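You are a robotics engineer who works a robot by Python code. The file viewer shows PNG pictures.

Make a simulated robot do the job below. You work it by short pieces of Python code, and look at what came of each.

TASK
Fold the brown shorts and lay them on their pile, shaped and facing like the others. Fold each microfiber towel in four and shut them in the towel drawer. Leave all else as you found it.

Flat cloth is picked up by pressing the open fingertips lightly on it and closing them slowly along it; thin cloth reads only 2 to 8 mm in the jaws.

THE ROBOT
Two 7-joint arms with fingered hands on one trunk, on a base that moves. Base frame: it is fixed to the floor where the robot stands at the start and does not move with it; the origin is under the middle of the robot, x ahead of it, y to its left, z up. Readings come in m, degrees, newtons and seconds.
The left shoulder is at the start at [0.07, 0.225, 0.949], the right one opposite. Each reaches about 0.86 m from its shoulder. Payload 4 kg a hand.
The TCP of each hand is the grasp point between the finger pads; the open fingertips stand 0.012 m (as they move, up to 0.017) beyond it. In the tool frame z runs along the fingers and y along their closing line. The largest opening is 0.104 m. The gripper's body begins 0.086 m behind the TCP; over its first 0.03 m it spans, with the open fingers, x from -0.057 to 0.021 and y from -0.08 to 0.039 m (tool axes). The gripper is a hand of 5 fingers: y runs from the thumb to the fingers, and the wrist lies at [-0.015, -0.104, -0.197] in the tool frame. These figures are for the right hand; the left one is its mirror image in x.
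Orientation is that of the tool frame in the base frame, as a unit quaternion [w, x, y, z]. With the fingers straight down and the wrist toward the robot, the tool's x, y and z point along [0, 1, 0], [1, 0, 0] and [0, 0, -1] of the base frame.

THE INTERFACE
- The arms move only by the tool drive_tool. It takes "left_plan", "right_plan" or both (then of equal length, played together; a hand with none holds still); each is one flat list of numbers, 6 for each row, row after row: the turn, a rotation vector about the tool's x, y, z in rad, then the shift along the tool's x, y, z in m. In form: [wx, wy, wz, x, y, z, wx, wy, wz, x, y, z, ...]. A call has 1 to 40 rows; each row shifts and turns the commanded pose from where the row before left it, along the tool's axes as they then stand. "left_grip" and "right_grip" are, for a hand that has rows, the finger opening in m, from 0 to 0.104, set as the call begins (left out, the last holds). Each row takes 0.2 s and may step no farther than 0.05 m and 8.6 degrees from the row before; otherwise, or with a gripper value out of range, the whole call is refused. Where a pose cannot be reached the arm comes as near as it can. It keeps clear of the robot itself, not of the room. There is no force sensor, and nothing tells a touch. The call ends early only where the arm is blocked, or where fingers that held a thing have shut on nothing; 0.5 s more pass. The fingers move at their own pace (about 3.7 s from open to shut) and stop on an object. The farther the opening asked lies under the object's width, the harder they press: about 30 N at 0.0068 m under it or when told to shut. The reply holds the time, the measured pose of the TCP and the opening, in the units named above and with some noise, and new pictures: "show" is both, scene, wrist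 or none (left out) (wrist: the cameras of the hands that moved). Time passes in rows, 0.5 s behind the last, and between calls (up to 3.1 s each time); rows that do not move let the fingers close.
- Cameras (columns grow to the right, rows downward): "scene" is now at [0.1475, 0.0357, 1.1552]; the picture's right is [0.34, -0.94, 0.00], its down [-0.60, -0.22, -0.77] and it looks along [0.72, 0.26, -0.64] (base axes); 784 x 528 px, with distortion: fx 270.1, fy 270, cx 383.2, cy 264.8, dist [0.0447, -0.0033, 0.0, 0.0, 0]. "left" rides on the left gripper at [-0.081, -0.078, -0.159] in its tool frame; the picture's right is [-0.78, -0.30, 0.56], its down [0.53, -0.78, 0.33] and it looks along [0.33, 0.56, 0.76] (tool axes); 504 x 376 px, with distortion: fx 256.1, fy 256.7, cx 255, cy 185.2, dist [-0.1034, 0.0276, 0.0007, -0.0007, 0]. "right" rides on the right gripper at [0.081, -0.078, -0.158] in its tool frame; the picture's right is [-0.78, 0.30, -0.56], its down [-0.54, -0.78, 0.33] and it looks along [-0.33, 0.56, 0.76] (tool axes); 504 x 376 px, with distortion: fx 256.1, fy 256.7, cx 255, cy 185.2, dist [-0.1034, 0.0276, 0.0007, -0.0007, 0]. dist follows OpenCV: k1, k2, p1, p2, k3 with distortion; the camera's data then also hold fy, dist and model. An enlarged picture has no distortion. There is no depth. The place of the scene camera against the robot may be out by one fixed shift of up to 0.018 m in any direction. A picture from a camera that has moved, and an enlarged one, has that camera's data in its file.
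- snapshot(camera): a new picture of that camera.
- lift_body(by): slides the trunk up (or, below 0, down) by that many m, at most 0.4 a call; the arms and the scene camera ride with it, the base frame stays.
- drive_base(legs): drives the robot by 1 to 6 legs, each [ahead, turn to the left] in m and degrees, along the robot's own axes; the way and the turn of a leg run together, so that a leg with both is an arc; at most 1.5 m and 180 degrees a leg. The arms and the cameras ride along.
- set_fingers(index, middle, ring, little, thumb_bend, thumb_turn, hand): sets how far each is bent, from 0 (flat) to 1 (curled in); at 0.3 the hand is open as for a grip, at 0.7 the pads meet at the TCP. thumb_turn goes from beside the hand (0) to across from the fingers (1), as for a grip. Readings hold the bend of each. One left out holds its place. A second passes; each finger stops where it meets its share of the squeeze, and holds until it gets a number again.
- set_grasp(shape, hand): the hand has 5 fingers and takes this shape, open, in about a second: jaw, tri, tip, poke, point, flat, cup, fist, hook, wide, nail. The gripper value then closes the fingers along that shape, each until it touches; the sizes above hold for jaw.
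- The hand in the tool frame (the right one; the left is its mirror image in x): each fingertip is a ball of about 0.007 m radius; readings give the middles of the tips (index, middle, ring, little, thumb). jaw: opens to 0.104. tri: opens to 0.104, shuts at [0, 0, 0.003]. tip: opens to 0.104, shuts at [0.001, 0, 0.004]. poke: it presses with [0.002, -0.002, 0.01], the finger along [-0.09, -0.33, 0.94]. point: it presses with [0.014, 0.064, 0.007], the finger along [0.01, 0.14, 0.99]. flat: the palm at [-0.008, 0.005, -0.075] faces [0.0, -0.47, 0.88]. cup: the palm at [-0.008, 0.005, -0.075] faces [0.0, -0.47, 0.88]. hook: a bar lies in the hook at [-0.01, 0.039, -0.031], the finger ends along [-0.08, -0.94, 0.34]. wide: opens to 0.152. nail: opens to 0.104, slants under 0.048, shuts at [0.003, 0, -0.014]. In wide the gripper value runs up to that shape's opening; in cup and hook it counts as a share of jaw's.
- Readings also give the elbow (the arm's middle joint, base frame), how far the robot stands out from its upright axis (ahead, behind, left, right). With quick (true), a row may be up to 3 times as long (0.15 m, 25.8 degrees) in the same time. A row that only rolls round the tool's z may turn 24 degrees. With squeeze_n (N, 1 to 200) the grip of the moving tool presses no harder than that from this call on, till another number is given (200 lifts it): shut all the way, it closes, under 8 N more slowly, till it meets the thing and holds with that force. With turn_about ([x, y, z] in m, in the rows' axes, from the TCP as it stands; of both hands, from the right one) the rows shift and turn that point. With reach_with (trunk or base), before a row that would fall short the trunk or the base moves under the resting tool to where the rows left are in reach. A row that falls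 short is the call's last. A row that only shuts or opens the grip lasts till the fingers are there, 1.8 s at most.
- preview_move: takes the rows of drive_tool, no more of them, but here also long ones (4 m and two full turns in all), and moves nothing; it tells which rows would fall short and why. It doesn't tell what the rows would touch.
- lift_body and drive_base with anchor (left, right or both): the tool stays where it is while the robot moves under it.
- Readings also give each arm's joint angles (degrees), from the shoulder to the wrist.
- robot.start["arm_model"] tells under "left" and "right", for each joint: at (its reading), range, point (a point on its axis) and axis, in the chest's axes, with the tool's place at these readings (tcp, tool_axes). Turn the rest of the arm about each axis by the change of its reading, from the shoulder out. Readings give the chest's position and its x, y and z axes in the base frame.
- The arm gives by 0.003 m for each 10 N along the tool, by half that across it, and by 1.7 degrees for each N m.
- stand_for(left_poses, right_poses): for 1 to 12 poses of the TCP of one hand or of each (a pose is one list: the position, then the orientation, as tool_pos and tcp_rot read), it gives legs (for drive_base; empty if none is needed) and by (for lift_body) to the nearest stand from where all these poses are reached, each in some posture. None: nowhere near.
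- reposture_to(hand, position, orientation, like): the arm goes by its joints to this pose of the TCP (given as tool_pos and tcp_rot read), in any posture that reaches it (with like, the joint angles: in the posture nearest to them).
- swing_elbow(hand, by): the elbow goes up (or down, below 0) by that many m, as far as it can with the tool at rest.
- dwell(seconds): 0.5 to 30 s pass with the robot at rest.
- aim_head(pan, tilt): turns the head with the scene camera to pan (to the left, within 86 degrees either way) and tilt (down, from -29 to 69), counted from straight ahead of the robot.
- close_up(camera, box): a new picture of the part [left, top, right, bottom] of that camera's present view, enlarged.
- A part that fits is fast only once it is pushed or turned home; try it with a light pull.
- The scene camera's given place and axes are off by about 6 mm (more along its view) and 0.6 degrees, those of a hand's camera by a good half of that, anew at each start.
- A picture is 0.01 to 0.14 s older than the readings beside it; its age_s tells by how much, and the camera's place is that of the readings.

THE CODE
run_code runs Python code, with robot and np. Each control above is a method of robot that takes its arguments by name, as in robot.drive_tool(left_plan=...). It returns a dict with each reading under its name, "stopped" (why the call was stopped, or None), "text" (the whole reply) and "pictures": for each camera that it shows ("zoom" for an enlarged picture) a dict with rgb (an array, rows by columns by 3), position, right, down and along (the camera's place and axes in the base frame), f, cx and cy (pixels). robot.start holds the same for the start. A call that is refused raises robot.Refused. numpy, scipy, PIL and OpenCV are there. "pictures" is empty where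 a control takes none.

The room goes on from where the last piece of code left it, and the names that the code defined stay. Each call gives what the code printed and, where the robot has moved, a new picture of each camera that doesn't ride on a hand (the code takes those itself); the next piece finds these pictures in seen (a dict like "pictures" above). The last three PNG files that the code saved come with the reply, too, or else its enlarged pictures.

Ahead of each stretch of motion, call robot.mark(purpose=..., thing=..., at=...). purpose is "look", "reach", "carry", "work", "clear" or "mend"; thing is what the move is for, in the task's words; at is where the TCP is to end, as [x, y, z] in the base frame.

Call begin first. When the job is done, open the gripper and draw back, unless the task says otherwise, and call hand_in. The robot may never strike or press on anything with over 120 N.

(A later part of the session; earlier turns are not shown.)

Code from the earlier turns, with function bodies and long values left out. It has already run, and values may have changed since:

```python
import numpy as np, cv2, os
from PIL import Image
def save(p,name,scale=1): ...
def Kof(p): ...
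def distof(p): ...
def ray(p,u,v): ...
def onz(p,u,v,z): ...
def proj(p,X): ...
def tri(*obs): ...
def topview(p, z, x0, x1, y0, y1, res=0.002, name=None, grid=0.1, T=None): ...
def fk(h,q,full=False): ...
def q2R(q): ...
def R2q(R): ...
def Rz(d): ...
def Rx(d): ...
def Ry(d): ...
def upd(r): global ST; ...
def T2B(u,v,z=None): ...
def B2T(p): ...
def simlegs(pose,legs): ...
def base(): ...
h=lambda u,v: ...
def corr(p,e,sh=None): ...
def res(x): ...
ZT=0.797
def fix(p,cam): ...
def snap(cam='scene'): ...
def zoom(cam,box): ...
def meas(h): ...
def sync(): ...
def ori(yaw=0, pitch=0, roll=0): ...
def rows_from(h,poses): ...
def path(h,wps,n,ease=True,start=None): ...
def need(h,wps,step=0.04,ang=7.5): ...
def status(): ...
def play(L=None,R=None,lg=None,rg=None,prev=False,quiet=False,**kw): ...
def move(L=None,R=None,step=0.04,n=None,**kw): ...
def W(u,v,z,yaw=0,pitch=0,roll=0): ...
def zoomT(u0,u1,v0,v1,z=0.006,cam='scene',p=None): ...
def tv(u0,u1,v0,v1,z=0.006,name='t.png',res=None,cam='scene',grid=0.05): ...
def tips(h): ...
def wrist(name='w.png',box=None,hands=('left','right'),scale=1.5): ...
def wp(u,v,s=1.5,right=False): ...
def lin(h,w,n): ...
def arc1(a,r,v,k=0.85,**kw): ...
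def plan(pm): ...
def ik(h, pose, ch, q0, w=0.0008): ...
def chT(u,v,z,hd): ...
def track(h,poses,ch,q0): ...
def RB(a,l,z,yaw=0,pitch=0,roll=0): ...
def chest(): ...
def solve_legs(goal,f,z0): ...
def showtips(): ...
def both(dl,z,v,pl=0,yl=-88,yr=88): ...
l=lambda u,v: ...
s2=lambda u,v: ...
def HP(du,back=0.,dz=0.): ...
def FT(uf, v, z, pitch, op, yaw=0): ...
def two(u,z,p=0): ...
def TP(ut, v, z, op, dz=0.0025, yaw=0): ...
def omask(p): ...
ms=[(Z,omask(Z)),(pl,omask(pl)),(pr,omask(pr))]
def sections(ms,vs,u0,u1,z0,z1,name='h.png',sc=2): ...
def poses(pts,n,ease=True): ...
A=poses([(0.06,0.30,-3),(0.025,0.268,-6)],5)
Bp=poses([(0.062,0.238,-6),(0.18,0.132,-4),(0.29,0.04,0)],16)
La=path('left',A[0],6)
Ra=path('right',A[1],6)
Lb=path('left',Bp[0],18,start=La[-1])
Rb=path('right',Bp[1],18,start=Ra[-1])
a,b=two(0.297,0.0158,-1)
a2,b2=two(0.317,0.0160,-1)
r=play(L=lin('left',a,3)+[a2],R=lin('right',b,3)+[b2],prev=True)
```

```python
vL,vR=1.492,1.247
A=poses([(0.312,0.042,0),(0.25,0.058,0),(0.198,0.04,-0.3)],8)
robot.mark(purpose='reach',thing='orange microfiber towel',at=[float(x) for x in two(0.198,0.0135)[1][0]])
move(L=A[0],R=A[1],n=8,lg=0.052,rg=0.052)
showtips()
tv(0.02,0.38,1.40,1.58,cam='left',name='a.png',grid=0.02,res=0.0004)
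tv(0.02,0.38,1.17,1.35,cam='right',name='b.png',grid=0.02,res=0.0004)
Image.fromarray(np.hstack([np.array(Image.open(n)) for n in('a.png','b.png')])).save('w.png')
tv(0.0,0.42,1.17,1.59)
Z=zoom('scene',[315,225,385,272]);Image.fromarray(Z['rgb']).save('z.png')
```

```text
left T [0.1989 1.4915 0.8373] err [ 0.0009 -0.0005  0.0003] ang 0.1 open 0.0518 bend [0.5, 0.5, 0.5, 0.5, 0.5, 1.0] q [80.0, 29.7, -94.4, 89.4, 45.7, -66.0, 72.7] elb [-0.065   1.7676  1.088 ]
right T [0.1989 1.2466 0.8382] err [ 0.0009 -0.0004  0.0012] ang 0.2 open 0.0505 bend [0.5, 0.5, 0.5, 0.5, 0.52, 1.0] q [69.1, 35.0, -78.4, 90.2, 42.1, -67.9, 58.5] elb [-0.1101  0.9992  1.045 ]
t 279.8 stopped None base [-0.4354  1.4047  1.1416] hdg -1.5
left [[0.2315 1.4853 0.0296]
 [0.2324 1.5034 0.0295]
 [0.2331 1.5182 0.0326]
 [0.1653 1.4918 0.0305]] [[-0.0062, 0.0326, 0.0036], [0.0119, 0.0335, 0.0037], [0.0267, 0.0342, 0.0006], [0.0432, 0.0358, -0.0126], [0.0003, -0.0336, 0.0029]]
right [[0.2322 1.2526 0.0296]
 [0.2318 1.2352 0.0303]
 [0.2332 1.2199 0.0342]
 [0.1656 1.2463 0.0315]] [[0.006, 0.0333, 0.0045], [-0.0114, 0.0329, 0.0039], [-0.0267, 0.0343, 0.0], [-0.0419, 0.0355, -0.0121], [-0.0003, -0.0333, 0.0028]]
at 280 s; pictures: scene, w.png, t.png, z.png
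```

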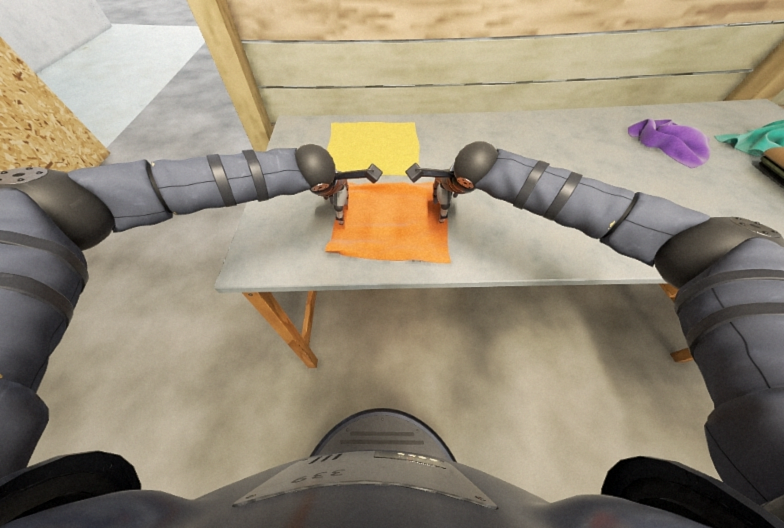

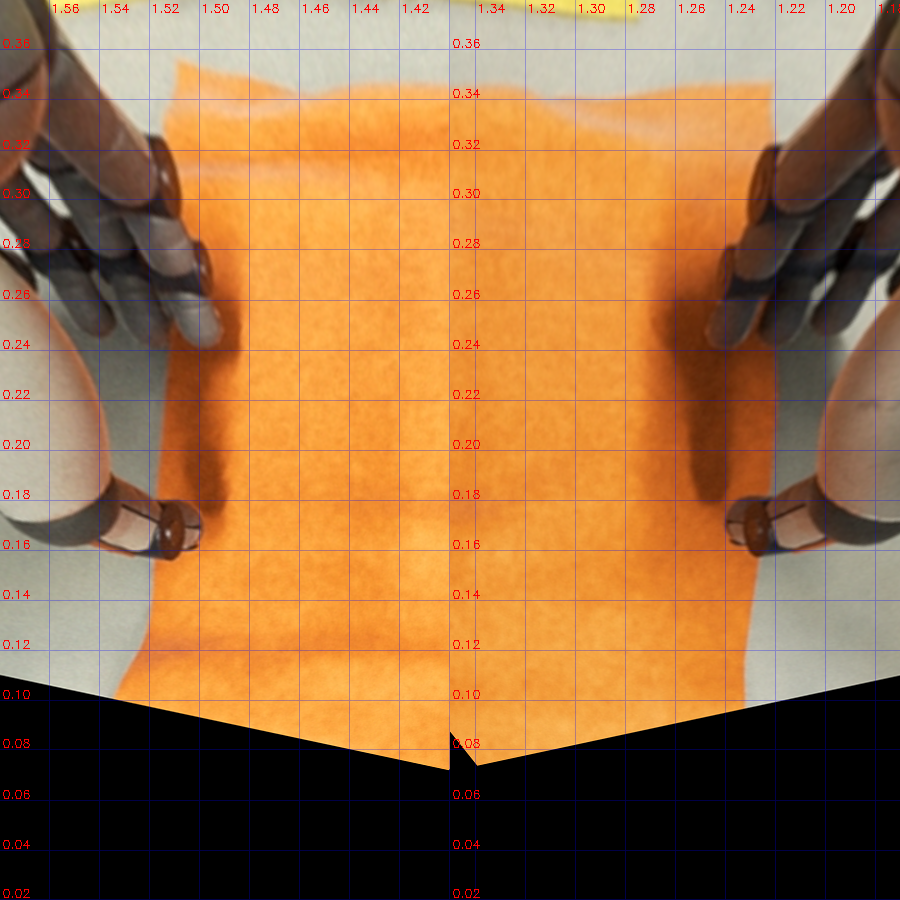

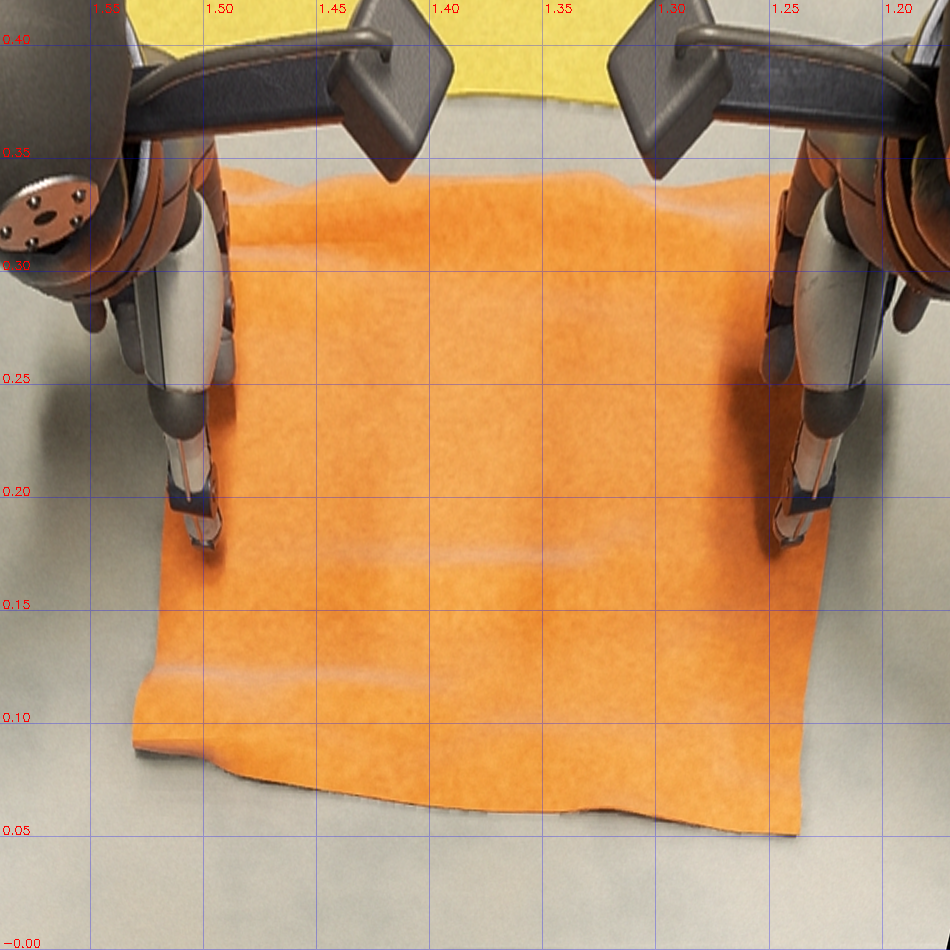

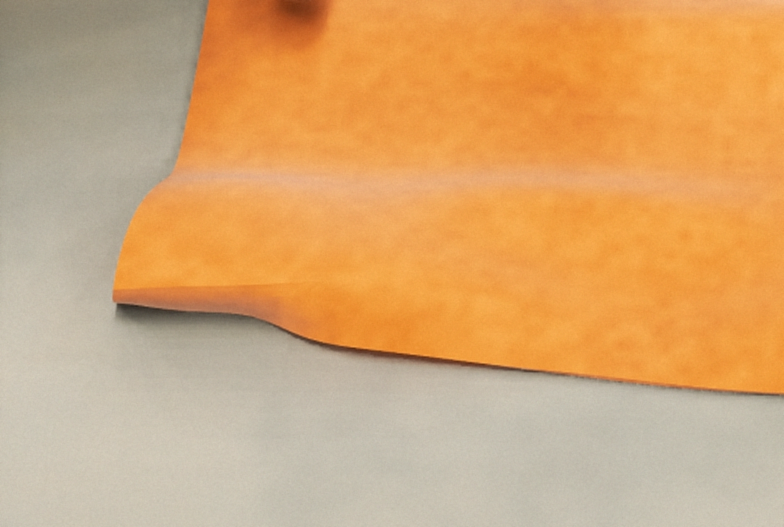

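```python
a=W(0.202,vL,0.0133,0,-0.2);b=W(0.200,vR,0.0133,0,0)
move(L=[a],R=[b],n=4,quiet=True)
play(L=[a],R=[b],lg=0.004,rg=0.004)
showtips()
wrist(box=[200,100,420,300],scale=1.0);tv(0.0,0.42,1.17,1.59);
```

```text
left T [0.2031 1.4922 0.8125] err [0.0011 0.0002 0.0022] ang 0.0 open 0.0031 bend [0.7, 0.7, 0.71, 0.71, 0.69, 1.0] q [77.4, 28.7, -94.8, 86.7, 43.6, -63.5, 72.8] elb [-0.0657  1.7627  1.075 ]
right T [0.2008 1.2469 0.8124] err [ 0.0008 -0.0001  0.0021] ang 0.1 open 0.0031 bend [0.7, 0.7, 0.71, 0.71, 0.68, 1.0] q [66.7, 34.0, -78.9, 87.8, 40.0, -65.3, 58.7] elb [-0.1124  1.0036  1.033 ]
t 283.4 stopped None base [-0.4361  1.4047  1.1416] hdg -1.5
left [[0.2101 1.4861 0.0046]
 [0.2099 1.5034 0.0051]
 [0.206  1.5198 0.0085]
 [0.1959 1.4915 0.0061]] [[-0.0061, 0.007, 0.0039], [0.0112, 0.0068, 0.0034], [0.0276, 0.0029, 0.0], [0.0429, 0.0053, -0.0119], [-0.0007, -0.0072, 0.0024]]
right [[0.2069 1.254  0.0043]
 [0.2085 1.2352 0.0054]
 [0.204  1.2196 0.0085]
 [0.1934 1.2484 0.006 ]] [[0.0071, 0.0061, 0.0041], [-0.0117, 0.0078, 0.003], [-0.0273, 0.0032, -0.0001], [-0.0417, 0.0053, -0.0117], [0.0015, -0.0074, 0.0024]]
at 284 s; pictures: scene, w.png, t.png
```

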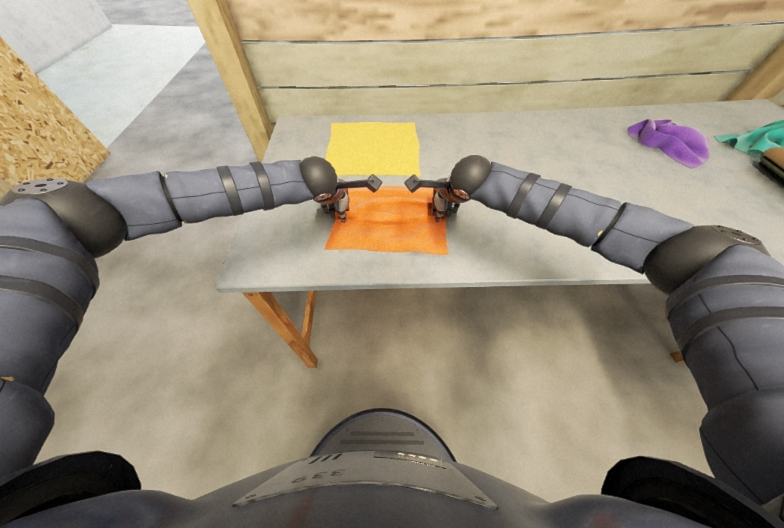

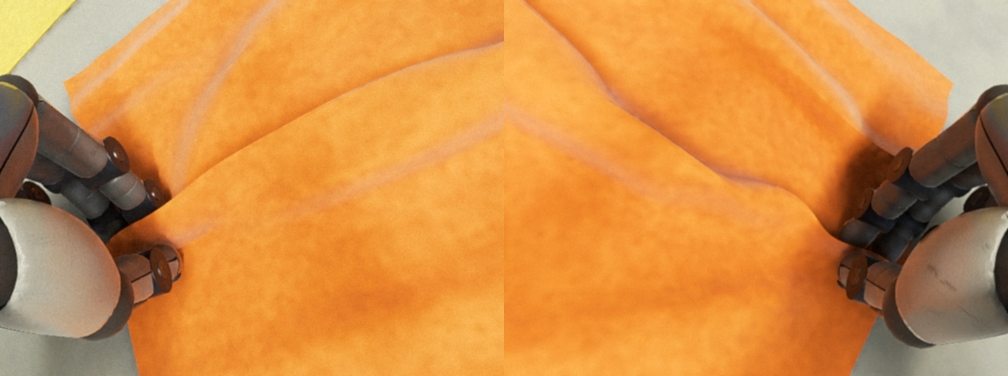

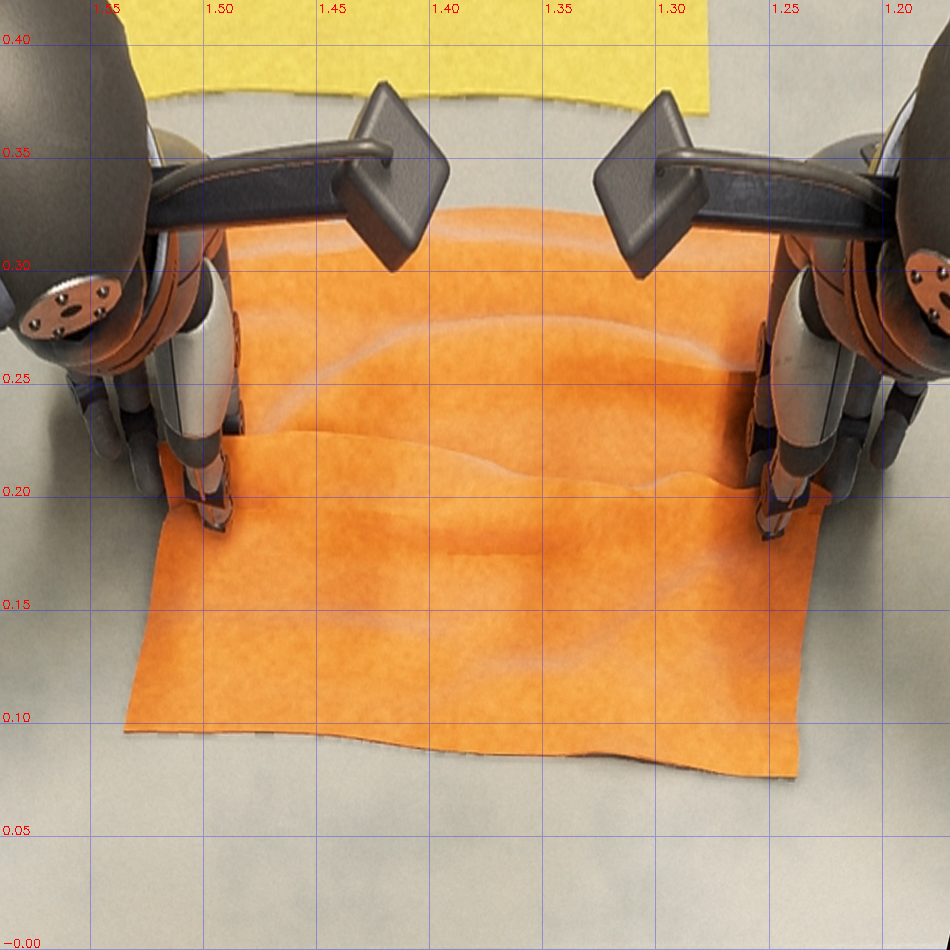

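```python
tv(0.10,0.38,1.40,1.58,cam='left',name='a.png',grid=0.02,res=0.0004)
tv(0.10,0.38,1.17,1.35,cam='right',name='b.png',grid=0.02,res=0.0004)
Image.fromarray(np.hstack([np.array(Image.open(n)) for n in('a.png','b.png')])).save('t.png')
wrist(box=[235,195,335,275],scale=1.3)
Z=zoom('scene',[415,195,465,235]);Image.fromarray(Z['rgb']).save('z.png')
```

```text
at 284 s; pictures: t.png, w.png, z.png
```

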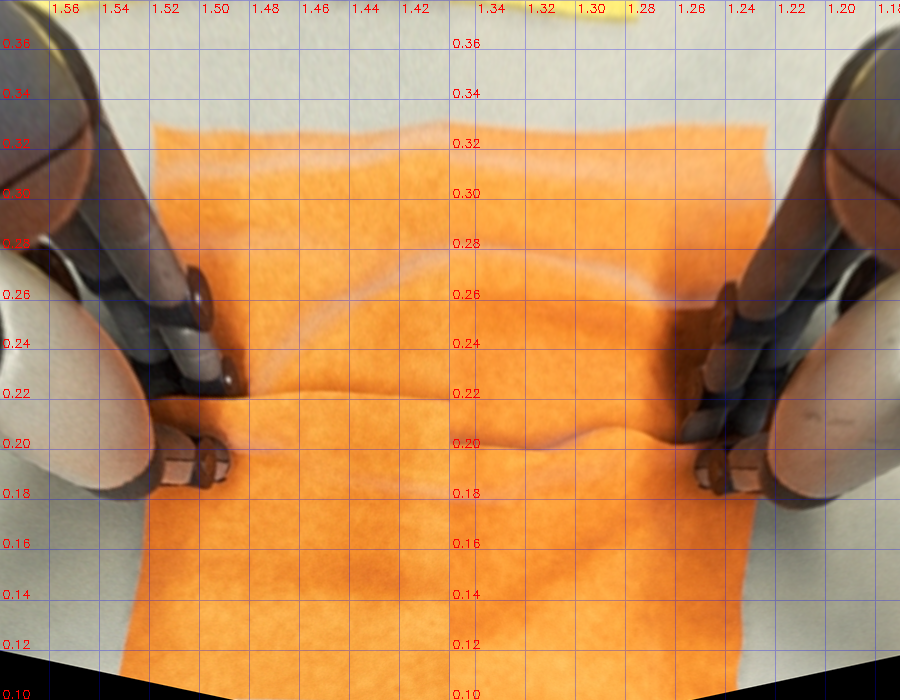

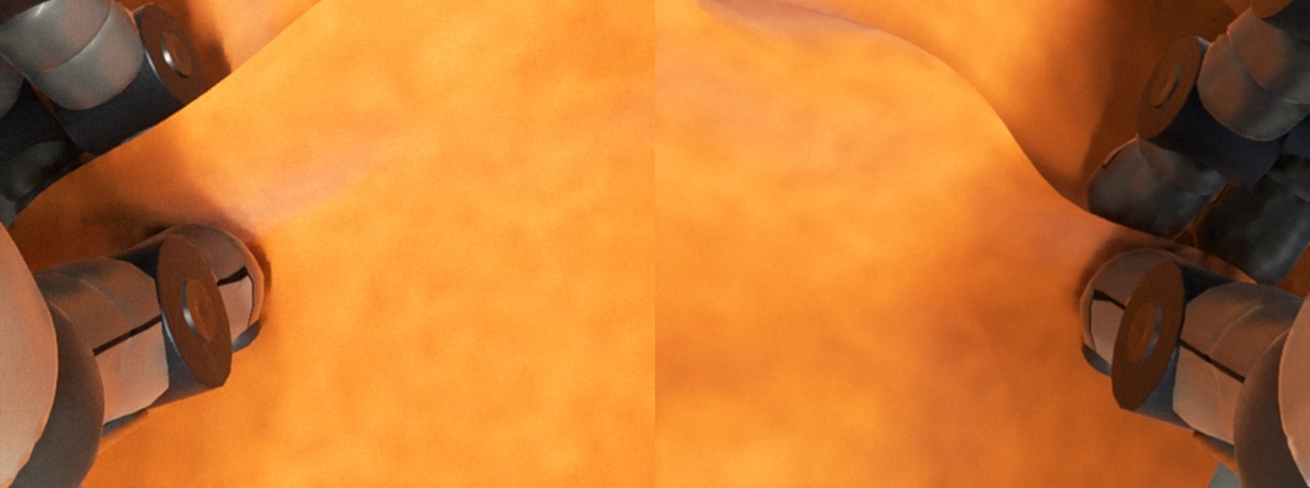

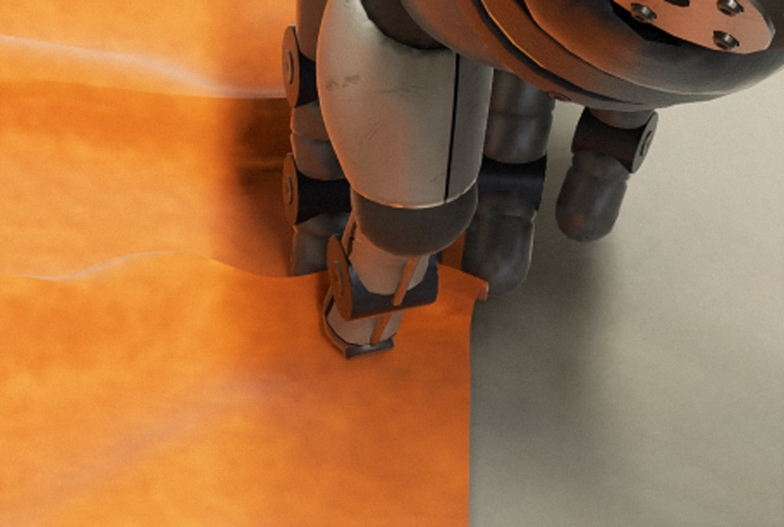

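```python
robot.mark(purpose='mend',thing='orange microfiber towel',at=[float(x) for x in W(0.2,vR,0.013)[0]])
b=W(0.2265,vR,0.0145,0,0.5)
play(R=lin('right',b,9),rg=0.054)
showtips()
tv(0.10,0.38,1.17,1.40,cam='right',name='b.png',grid=0.02,res=0.0004)
tv(0.0,0.42,1.17,1.59);
```

```text
left T [0.2032 1.4924 0.8128] err [0.0012 0.0004 0.0025] ang 0.2 open 0.0 bend [0.7, 0.7, 0.71, 0.71, 0.7, 1.0] q [77.4, 28.7, -94.8, 86.6, 43.5, -63.5, 72.8] elb [-0.0657  1.7627  1.075 ]
right T [0.2268 1.2465 0.8131] err [ 0.0003 -0.0005  0.0016] ang 0.2 open 0.0549 bend [0.49, 0.49, 0.49, 0.49, 0.49, 1.0] q [68.3, 31.3, -79.6, 81.1, 41.5, -62.3, 56.0] elb [-0.1014  1.0172  1.037 ]
t 286.0 stopped None base [-0.4361  1.4047  1.1418] hdg -1.5
left [[0.2102 1.4863 0.0049]
 [0.2097 1.5033 0.0046]
 [0.2052 1.519  0.0089]
 [0.1942 1.4926 0.0056]] [[-0.0061, 0.007, 0.0039], [0.0109, 0.0065, 0.0042], [0.0266, 0.002, -0.0001], [0.0435, 0.0032, -0.0115], [0.0002, -0.009, 0.0032]]
right [[0.2613 1.2525 0.006 ]
 [0.2621 1.2357 0.0044]
 [0.2615 1.2189 0.0089]
 [0.1899 1.2468 0.0059]] [[0.006, 0.0345, 0.0033], [-0.0108, 0.0353, 0.005], [-0.0276, 0.0347, 0.0005], [-0.0419, 0.0364, -0.0128], [0.0003, -0.0369, 0.0029]]
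at 286 s; pictures: scene, b.png, t.png
```

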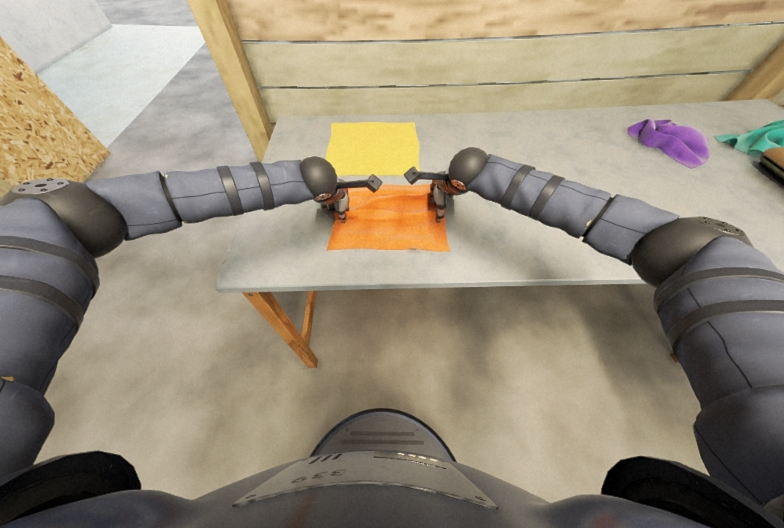

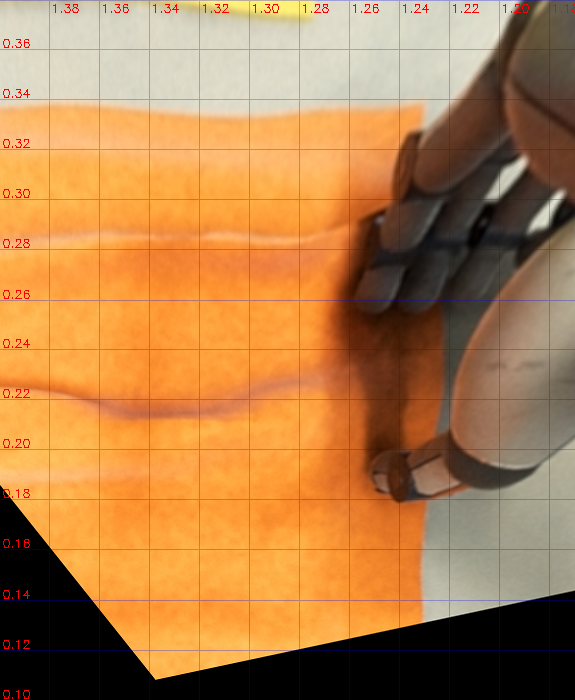

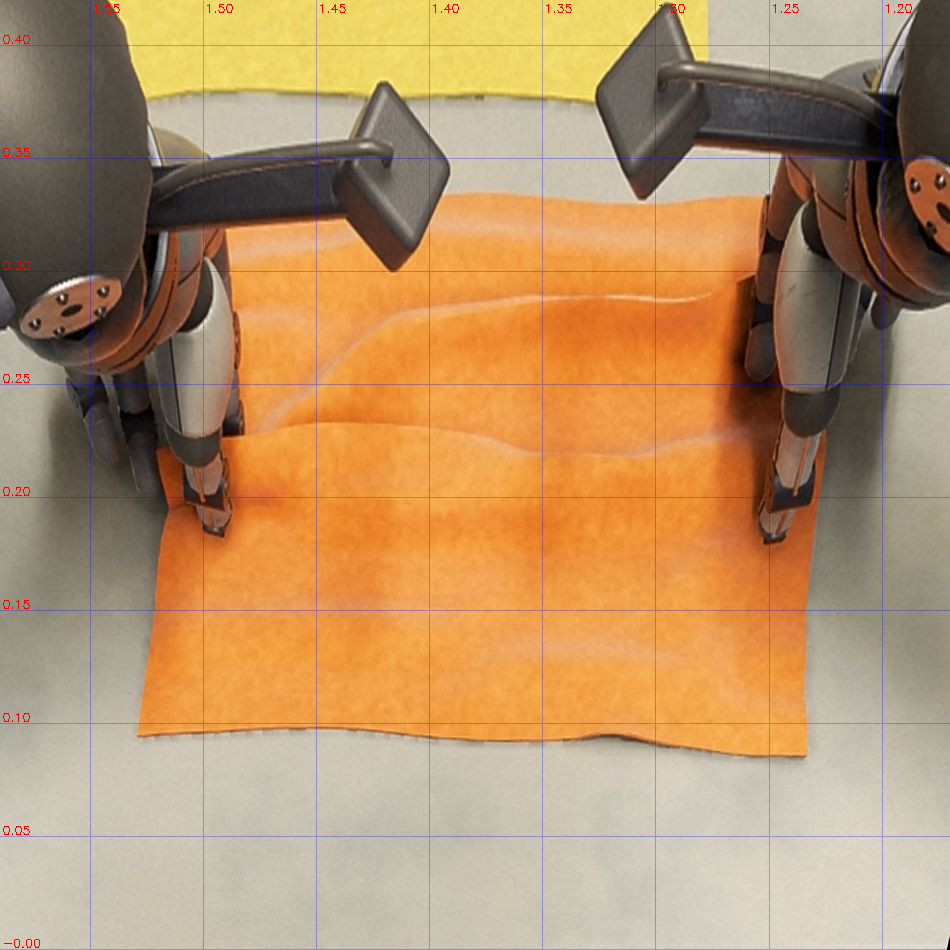

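```python
b0=W(0.2262,vR,0.0128,0,-1.0);b1=W(0.203,vR,0.0128,0,-1.0)
play(R=[b0],quiet=True)
play(R=lin('right',b1,9)+[b1],rg=0.004)
showtips()
wrist(box=[215,150,365,275],scale=1.2)
tv(0.0,0.42,1.17,1.59);
```

```text
left T [0.203  1.4924 0.8128] err [0.001  0.0004 0.0025] ang 0.2 open 0.0 bend [0.7, 0.7, 0.71, 0.71, 0.7, 1.0] q [77.4, 28.7, -94.8, 86.6, 43.5, -63.5, 72.8] elb [-0.0657  1.7627  1.075 ]
right T [0.2026 1.2473 0.8127] err [-0.0004  0.0003  0.0029] ang 0.2 open 0.004 bend [0.69, 0.7, 0.7, 0.71, 0.69, 1.0] q [67.3, 33.6, -79.3, 86.7, 41.2, -65.1, 58.1] elb [-0.1102  1.0053  1.035 ]
t 289.4 stopped None base [-0.4363  1.4049  1.1418] hdg -1.5
left [[0.21   1.4863 0.0049]
 [0.2095 1.5033 0.0046]
 [0.205  1.519  0.0089]
 [0.194  1.4926 0.0056]] [[-0.0061, 0.007, 0.0039], [0.0109, 0.0065, 0.0042], [0.0266, 0.002, -0.0001], [0.0435, 0.0032, -0.0115], [0.0002, -0.009, 0.0032]]
right [[0.2117 1.2529 0.0049]
 [0.211  1.2361 0.0064]
 [0.2074 1.2207 0.008 ]
 [0.1969 1.2477 0.0065]] [[0.0056, 0.0091, 0.0037], [-0.0112, 0.0084, 0.0022], [-0.0266, 0.0048, 0.0006], [-0.0432, 0.0074, -0.0121], [0.0004, -0.0057, 0.0023]]
at 289 s; pictures: scene, w.png, t.png
```

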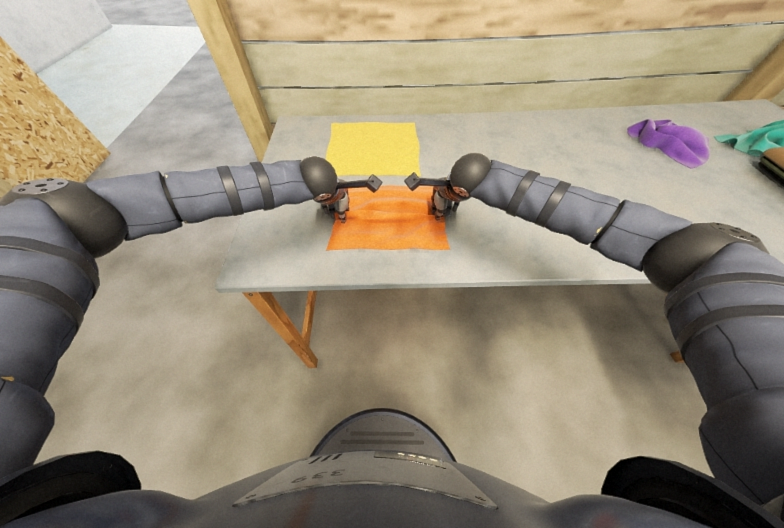

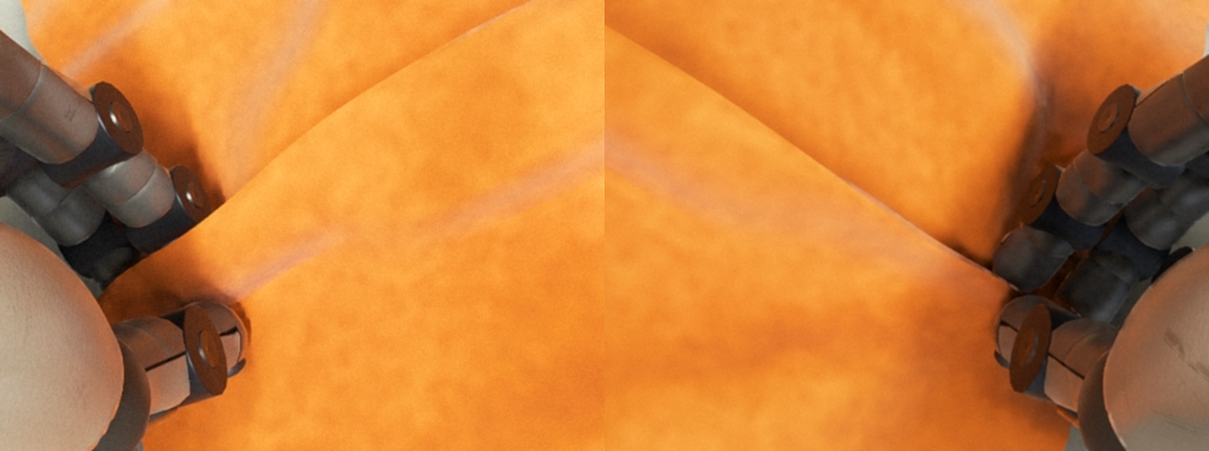

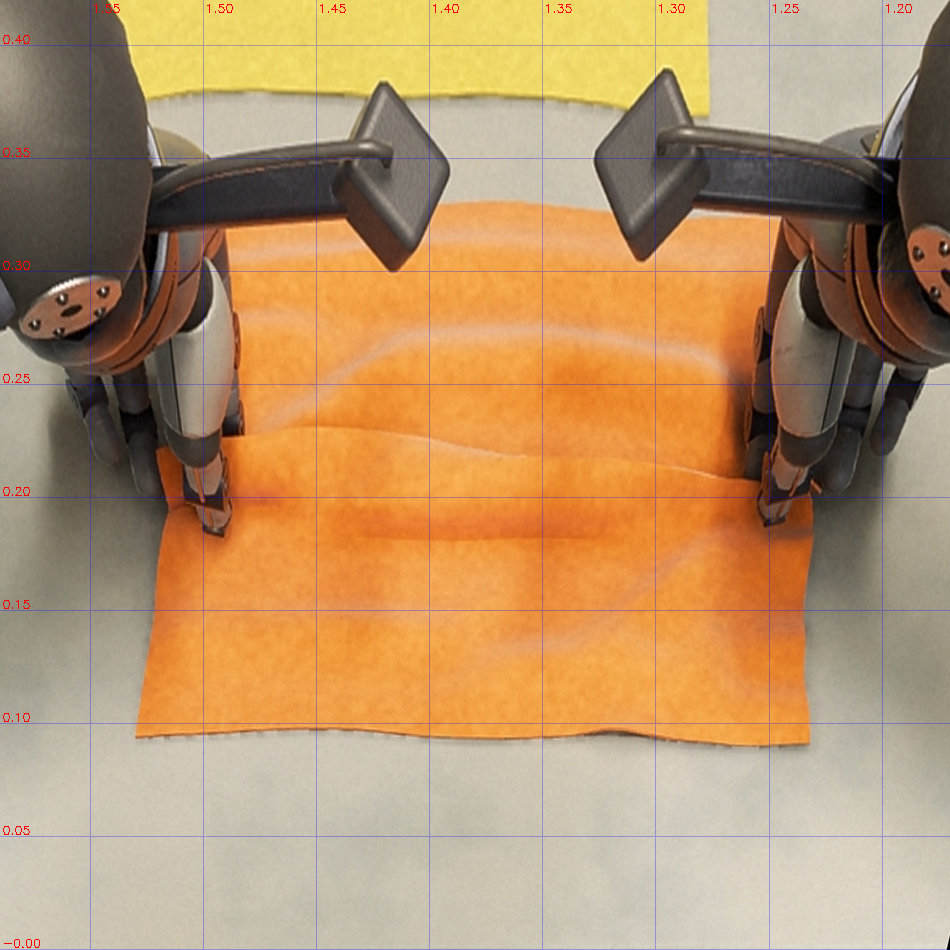

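```python
tv(0.10,0.38,1.17,1.40,cam='right',name='b.png',grid=0.02,res=0.0004)
Z=zoom('right',[160,170,270,260]);Image.fromarray(Z['rgb']).resize((1008,752),Image.LANCZOS).save('w.png')
Z=zoom('scene',[420,200,465,232]);im=np.clip((Z['rgb']/255.)**0.6*255,0,255).astype(np.uint8);Image.fromarray(im).save('z.png')
```

```text
at 289 s; pictures: b.png, w.png, z.png
```

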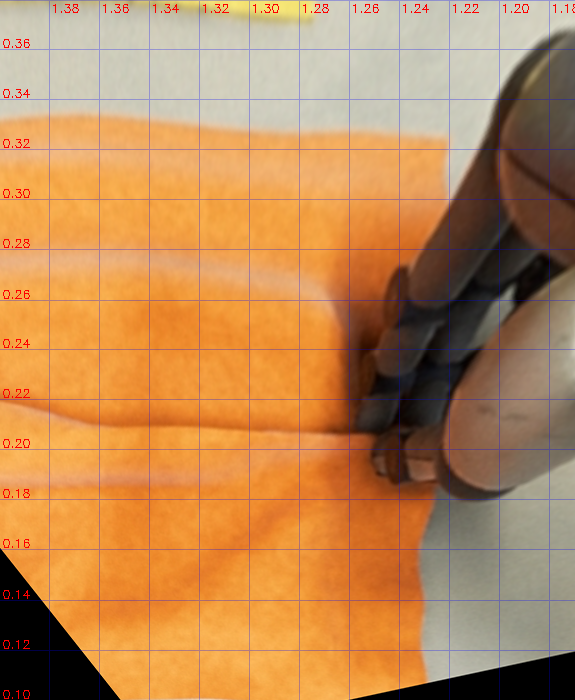

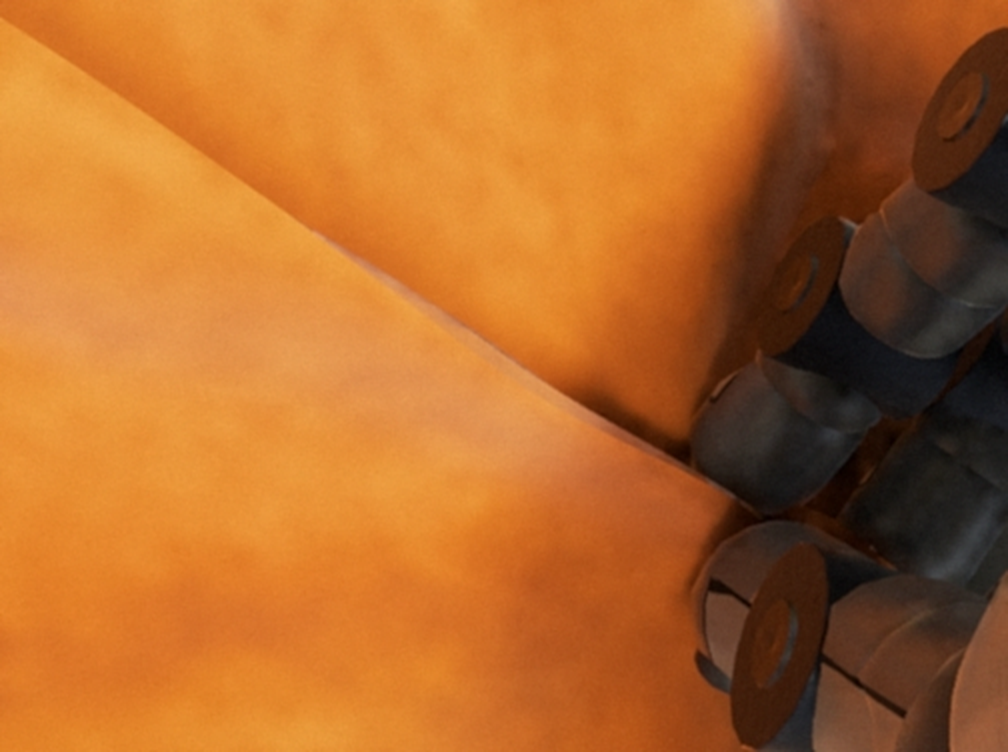

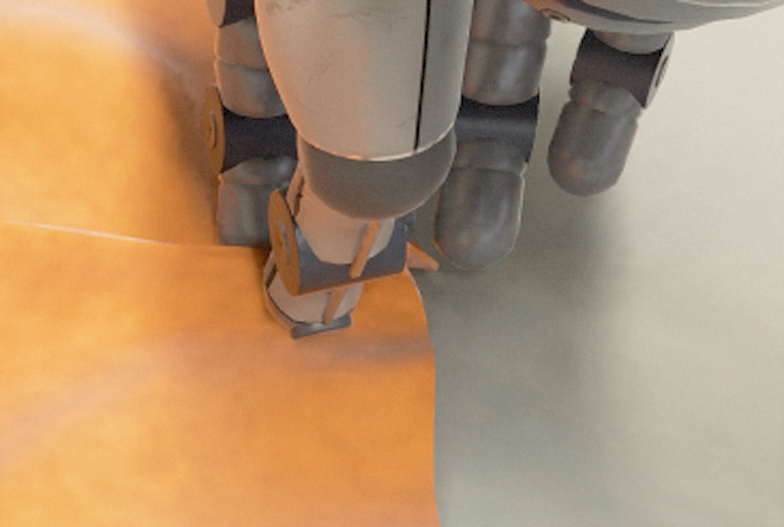

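```python
b=W(0.207,vR,0.0145,0,-0.3);a=W(0.204,vL-0.003,0.048,0,0)
play(L=lin('left',a,10),R=[W(0.203,vR,0.0145,0,-0.5)]+path('right',[b],9,ease=False,start=W(0.203,vR,0.0145,0,-0.5)),rg=0.060)
showtips()
wrist(box=[215,120,395,275],scale=1.2)
tv(0.10,0.38,1.17,1.40,cam='right',name='b.png',grid=0.02,res=0.0004)
tv(0.0,0.42,1.17,1.59);
```

```text
left T [0.2048 1.4887 0.8461] err [ 0.0008 -0.0003  0.0011] ang 0.2 open 0.0 bend [0.7, 0.69, 0.71, 0.71, 0.7, 1.0] q [81.0, 28.9, -94.2, 88.1, 47.2, -66.1, 71.7] elb [-0.0626  1.7633  1.094 ]
right T [0.2069 1.2468 0.8136] err [-0.0001 -0.0002  0.0021] ang 0.1 open 0.0589 bend [0.47, 0.48, 0.47, 0.47, 0.47, 1.0] q [67.3, 33.5, -79.2, 86.3, 40.7, -64.6, 58.1] elb [-0.1091  1.0061  1.035 ]
t 291.9 stopped None base [-0.4356  1.4047  1.1419] hdg -1.5
left [[0.2118 1.4826 0.0382]
 [0.2113 1.4996 0.0379]
 [0.2056 1.5158 0.0415]
 [0.1958 1.4889 0.0389]] [[-0.0061, 0.007, 0.0039], [0.0109, 0.0065, 0.0042], [0.0271, 0.0008, 0.0006], [0.0435, 0.0032, -0.0115], [0.0002, -0.009, 0.0032]]
right [[0.2436 1.2525 0.0058]
 [0.2416 1.2356 0.0054]
 [0.2448 1.2184 0.0089]
 [0.1688 1.2472 0.0071]] [[0.0057, 0.0367, 0.0037], [-0.0112, 0.0347, 0.0041], [-0.0284, 0.0379, 0.0006], [-0.0438, 0.0397, -0.0118], [0.0004, -0.0381, 0.0026]]
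at 292 s; pictures: scene, w.png, b.png, t.png
```

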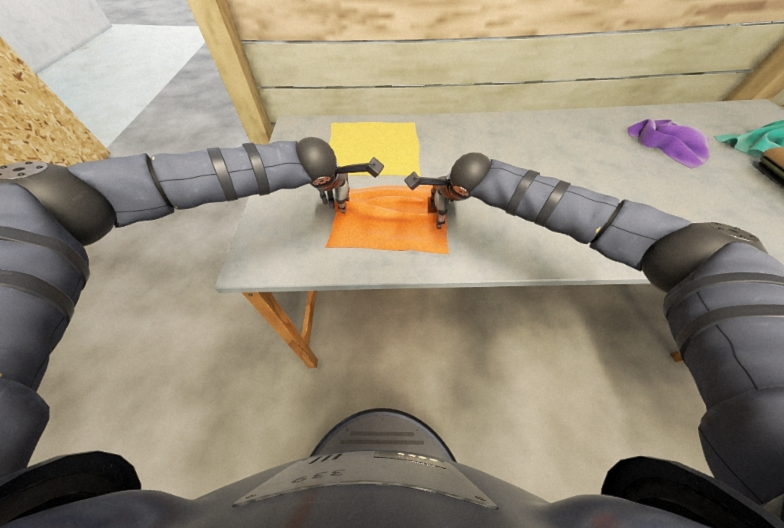

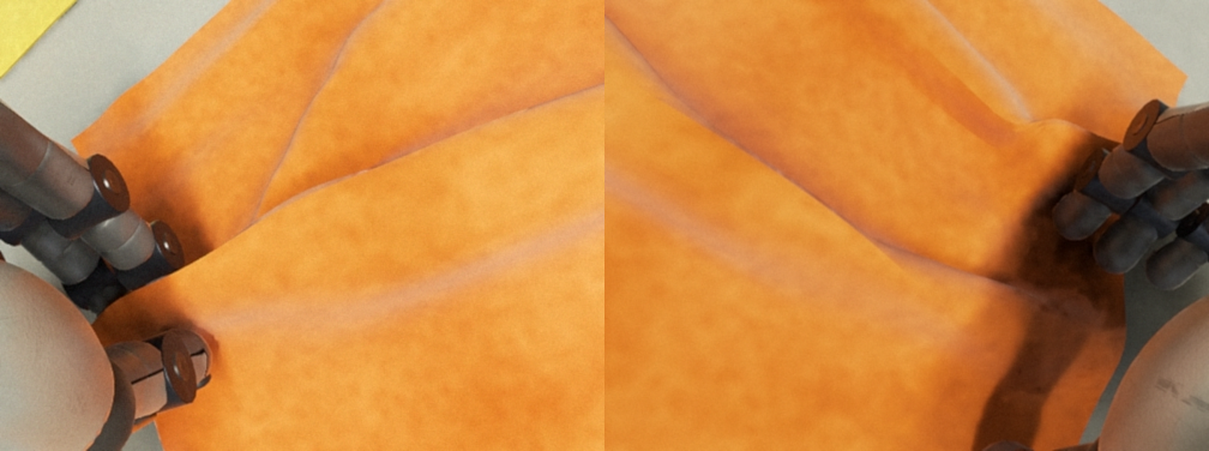

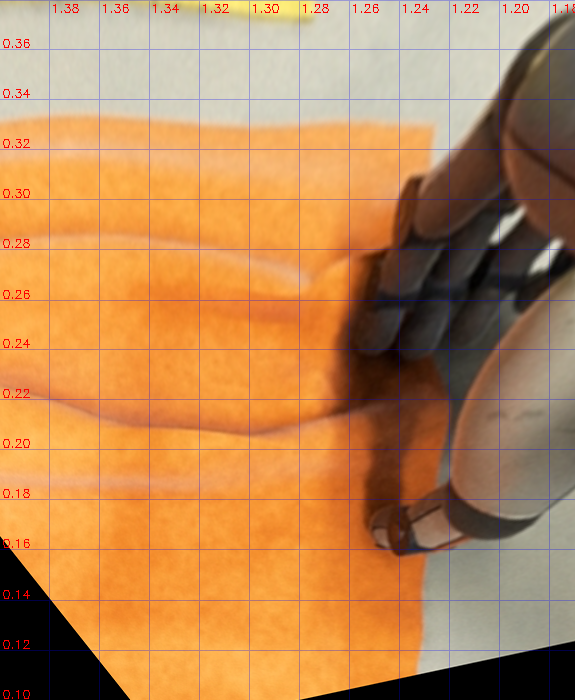

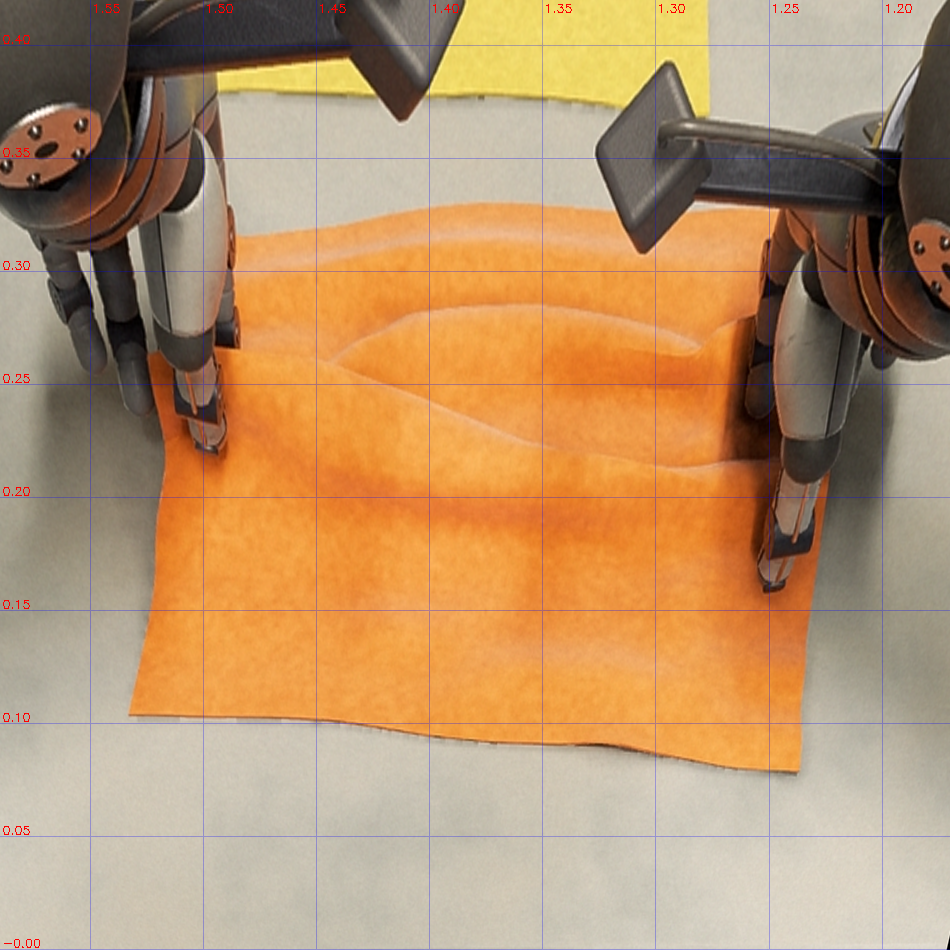

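```python
vR=1.253
b=FT(0.260,vR,0.0018,-1.7,0.060)
move(R=[W(0.211,1.249,0.026,0,-0.5),W(0.221,vR,0.026,0,-1.5),b],n=5,quiet=True)
showtips()
tv(0.06,0.38,1.17,1.40,cam='right',name='a.png',grid=0.02,res=0.0004)
b=FT(0.243,vR,0.0018,-2.2,0.038)
play(R=lin('right',b,4),rg=0.038)
showtips()
tv(0.06,0.38,1.17,1.40,cam='right',name='b.png',grid=0.02,res=0.0004)
Image.fromarray(np.hstack([np.array(Image.open(n)) for n in('a.png','b.png')])).save('w.png')
tv(0.0,0.42,1.17,1.59);
```

```text
left [[0.2117 1.4829 0.0382]
 [0.2112 1.4999 0.0379]
 [0.2056 1.5161 0.0415]
 [0.1957 1.4892 0.0389]] [[-0.0061, 0.007, 0.0039], [0.0109, 0.0065, 0.0042], [0.0271, 0.0008, 0.0006], [0.0435, 0.0032, -0.0115], [0.0002, -0.009, 0.0032]]
right [[0.2598 1.2585 0.0053]
 [0.2595 1.2408 0.0059]
 [0.2611 1.2244 0.0084]
 [0.1851 1.2532 0.0082]] [[0.0057, 0.0367, 0.0037], [-0.012, 0.0364, 0.0031], [-0.0284, 0.0379, 0.0006], [-0.0438, 0.0397, -0.0118], [0.0004, -0.0381, 0.0026]]
left T [0.2047 1.4889 0.846 ] err [ 0.0007 -0.0001  0.001 ] ang 0.2 open 0.0 bend [0.7, 0.69, 0.71, 0.71, 0.7, 1.0] q [81.0, 28.9, -94.2, 88.1, 47.2, -66.1, 71.7] elb [-0.0626  1.7633  1.094 ]
right T [0.2168 1.2526 0.8141] err [-0.0001 -0.0004  0.0033] ang 0.1 open 0.0387 bend [0.55, 0.55, 0.55, 0.55, 0.56, 1.0] q [68.0, 30.8, -78.3, 81.7, 43.6, -65.2, 54.9] elb [-0.101   1.0201  1.036 ]
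t 295.3 stopped stopped in row 4 (right hand): the held thing left the tool; the commanded pose is now the measured one base [-0.4357  1.4048  1.1419] hdg -1.5
clock: 295.3
left_tool_pos: [0.6497, 1.4576, 0.846]
left_tcp_rot: [-0.001, 0.655, 0.755, -0.001]
left_opening: 0.0
left_shape: jaw
left_bend: [0.7, 0.69, 0.71, 0.71, 0.7, 1.0]
left_fingertips: [[-0.0061, 0.007, 0.0039], [0.0109, 0.0065, 0.0042], [0.0271, 0.0008, 0.0006], [0.0435, 0.0032, -0.0115], [0.0002, -0.009, 0.0032]]
left_joint angles: [81.0, 28.9, -94.2, 88.1, 47.2, -66.1, 71.7]
left_elbow: [0.346, 1.691, 1.094]
right_tool_pos: [0.6954, 1.2254, 0.8141]
right_tcp_rot: [-0.013, 0.655, 0.756, -0.014]
right_opening: 0.0387
right_shape: jaw
right_bend: [0.55, 0.55, 0.55, 0.55, 0.56, 1.0]
right_fingertips: [[0.0055, 0.0271, 0.0038], [-0.0105, 0.0271, 0.0048], [-0.0276, 0.027, -0.0002], [-0.0431, 0.0283, -0.0123], [-0.0003, -0.0262, 0.0028]]
right_joint angles: [68.0, 30.8, -78.3, 81.7, 43.6, -65.2, 54.9]
right_elbow: [0.414, 0.95, 1.036]
right joints allow a turn about the tool's z of: [100.0, -90.0]
trunk travel left (down, up): [-0.637, 0.303]
robot x, y, heading: [0.0257, 1.285, 6.7]
stands out: [0.72, 0.27, 0.44, 0.45]
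chest position: [0.0278, 1.283, 1.1419]
chest axes: [[0.9928, 0.1197, 0.0001], [-0.1197, 0.9928, -0.0001], [-0.0001, 0.0001, 1.0]]
head pan, tilt: [-0.1, 55.0]
stopped in row 4 (right hand): the held thing left the tool; the commanded pose is now the measured one
left [[0.2117 1.4828 0.0381]
 [0.2112 1.4998 0.0378]
 [0.2056 1.516  0.0414]
 [0.1957 1.4891 0.0388]] [[-0.0061, 0.007, 0.0039], [0.0109, 0.0065, 0.0042], [0.0271, 0.0008, 0.0006], [0.0435, 0.0032, -0.0115], [0.0002, -0.009, 0.0032]]
right [[0.2438 1.2581 0.0053]
 [0.2437 1.2421 0.0043]
 [0.2438 1.225  0.0092]
 [0.1905 1.2523 0.0083]] [[0.0055, 0.0271, 0.0038], [-0.0105, 0.0271, 0.0048], [-0.0276, 0.027, -0.0002], [-0.0431, 0.0283, -0.0123], [-0.0003, -0.0262, 0.0028]]
at 295 s; pictures: scene, b.png, w.png, t.png
```

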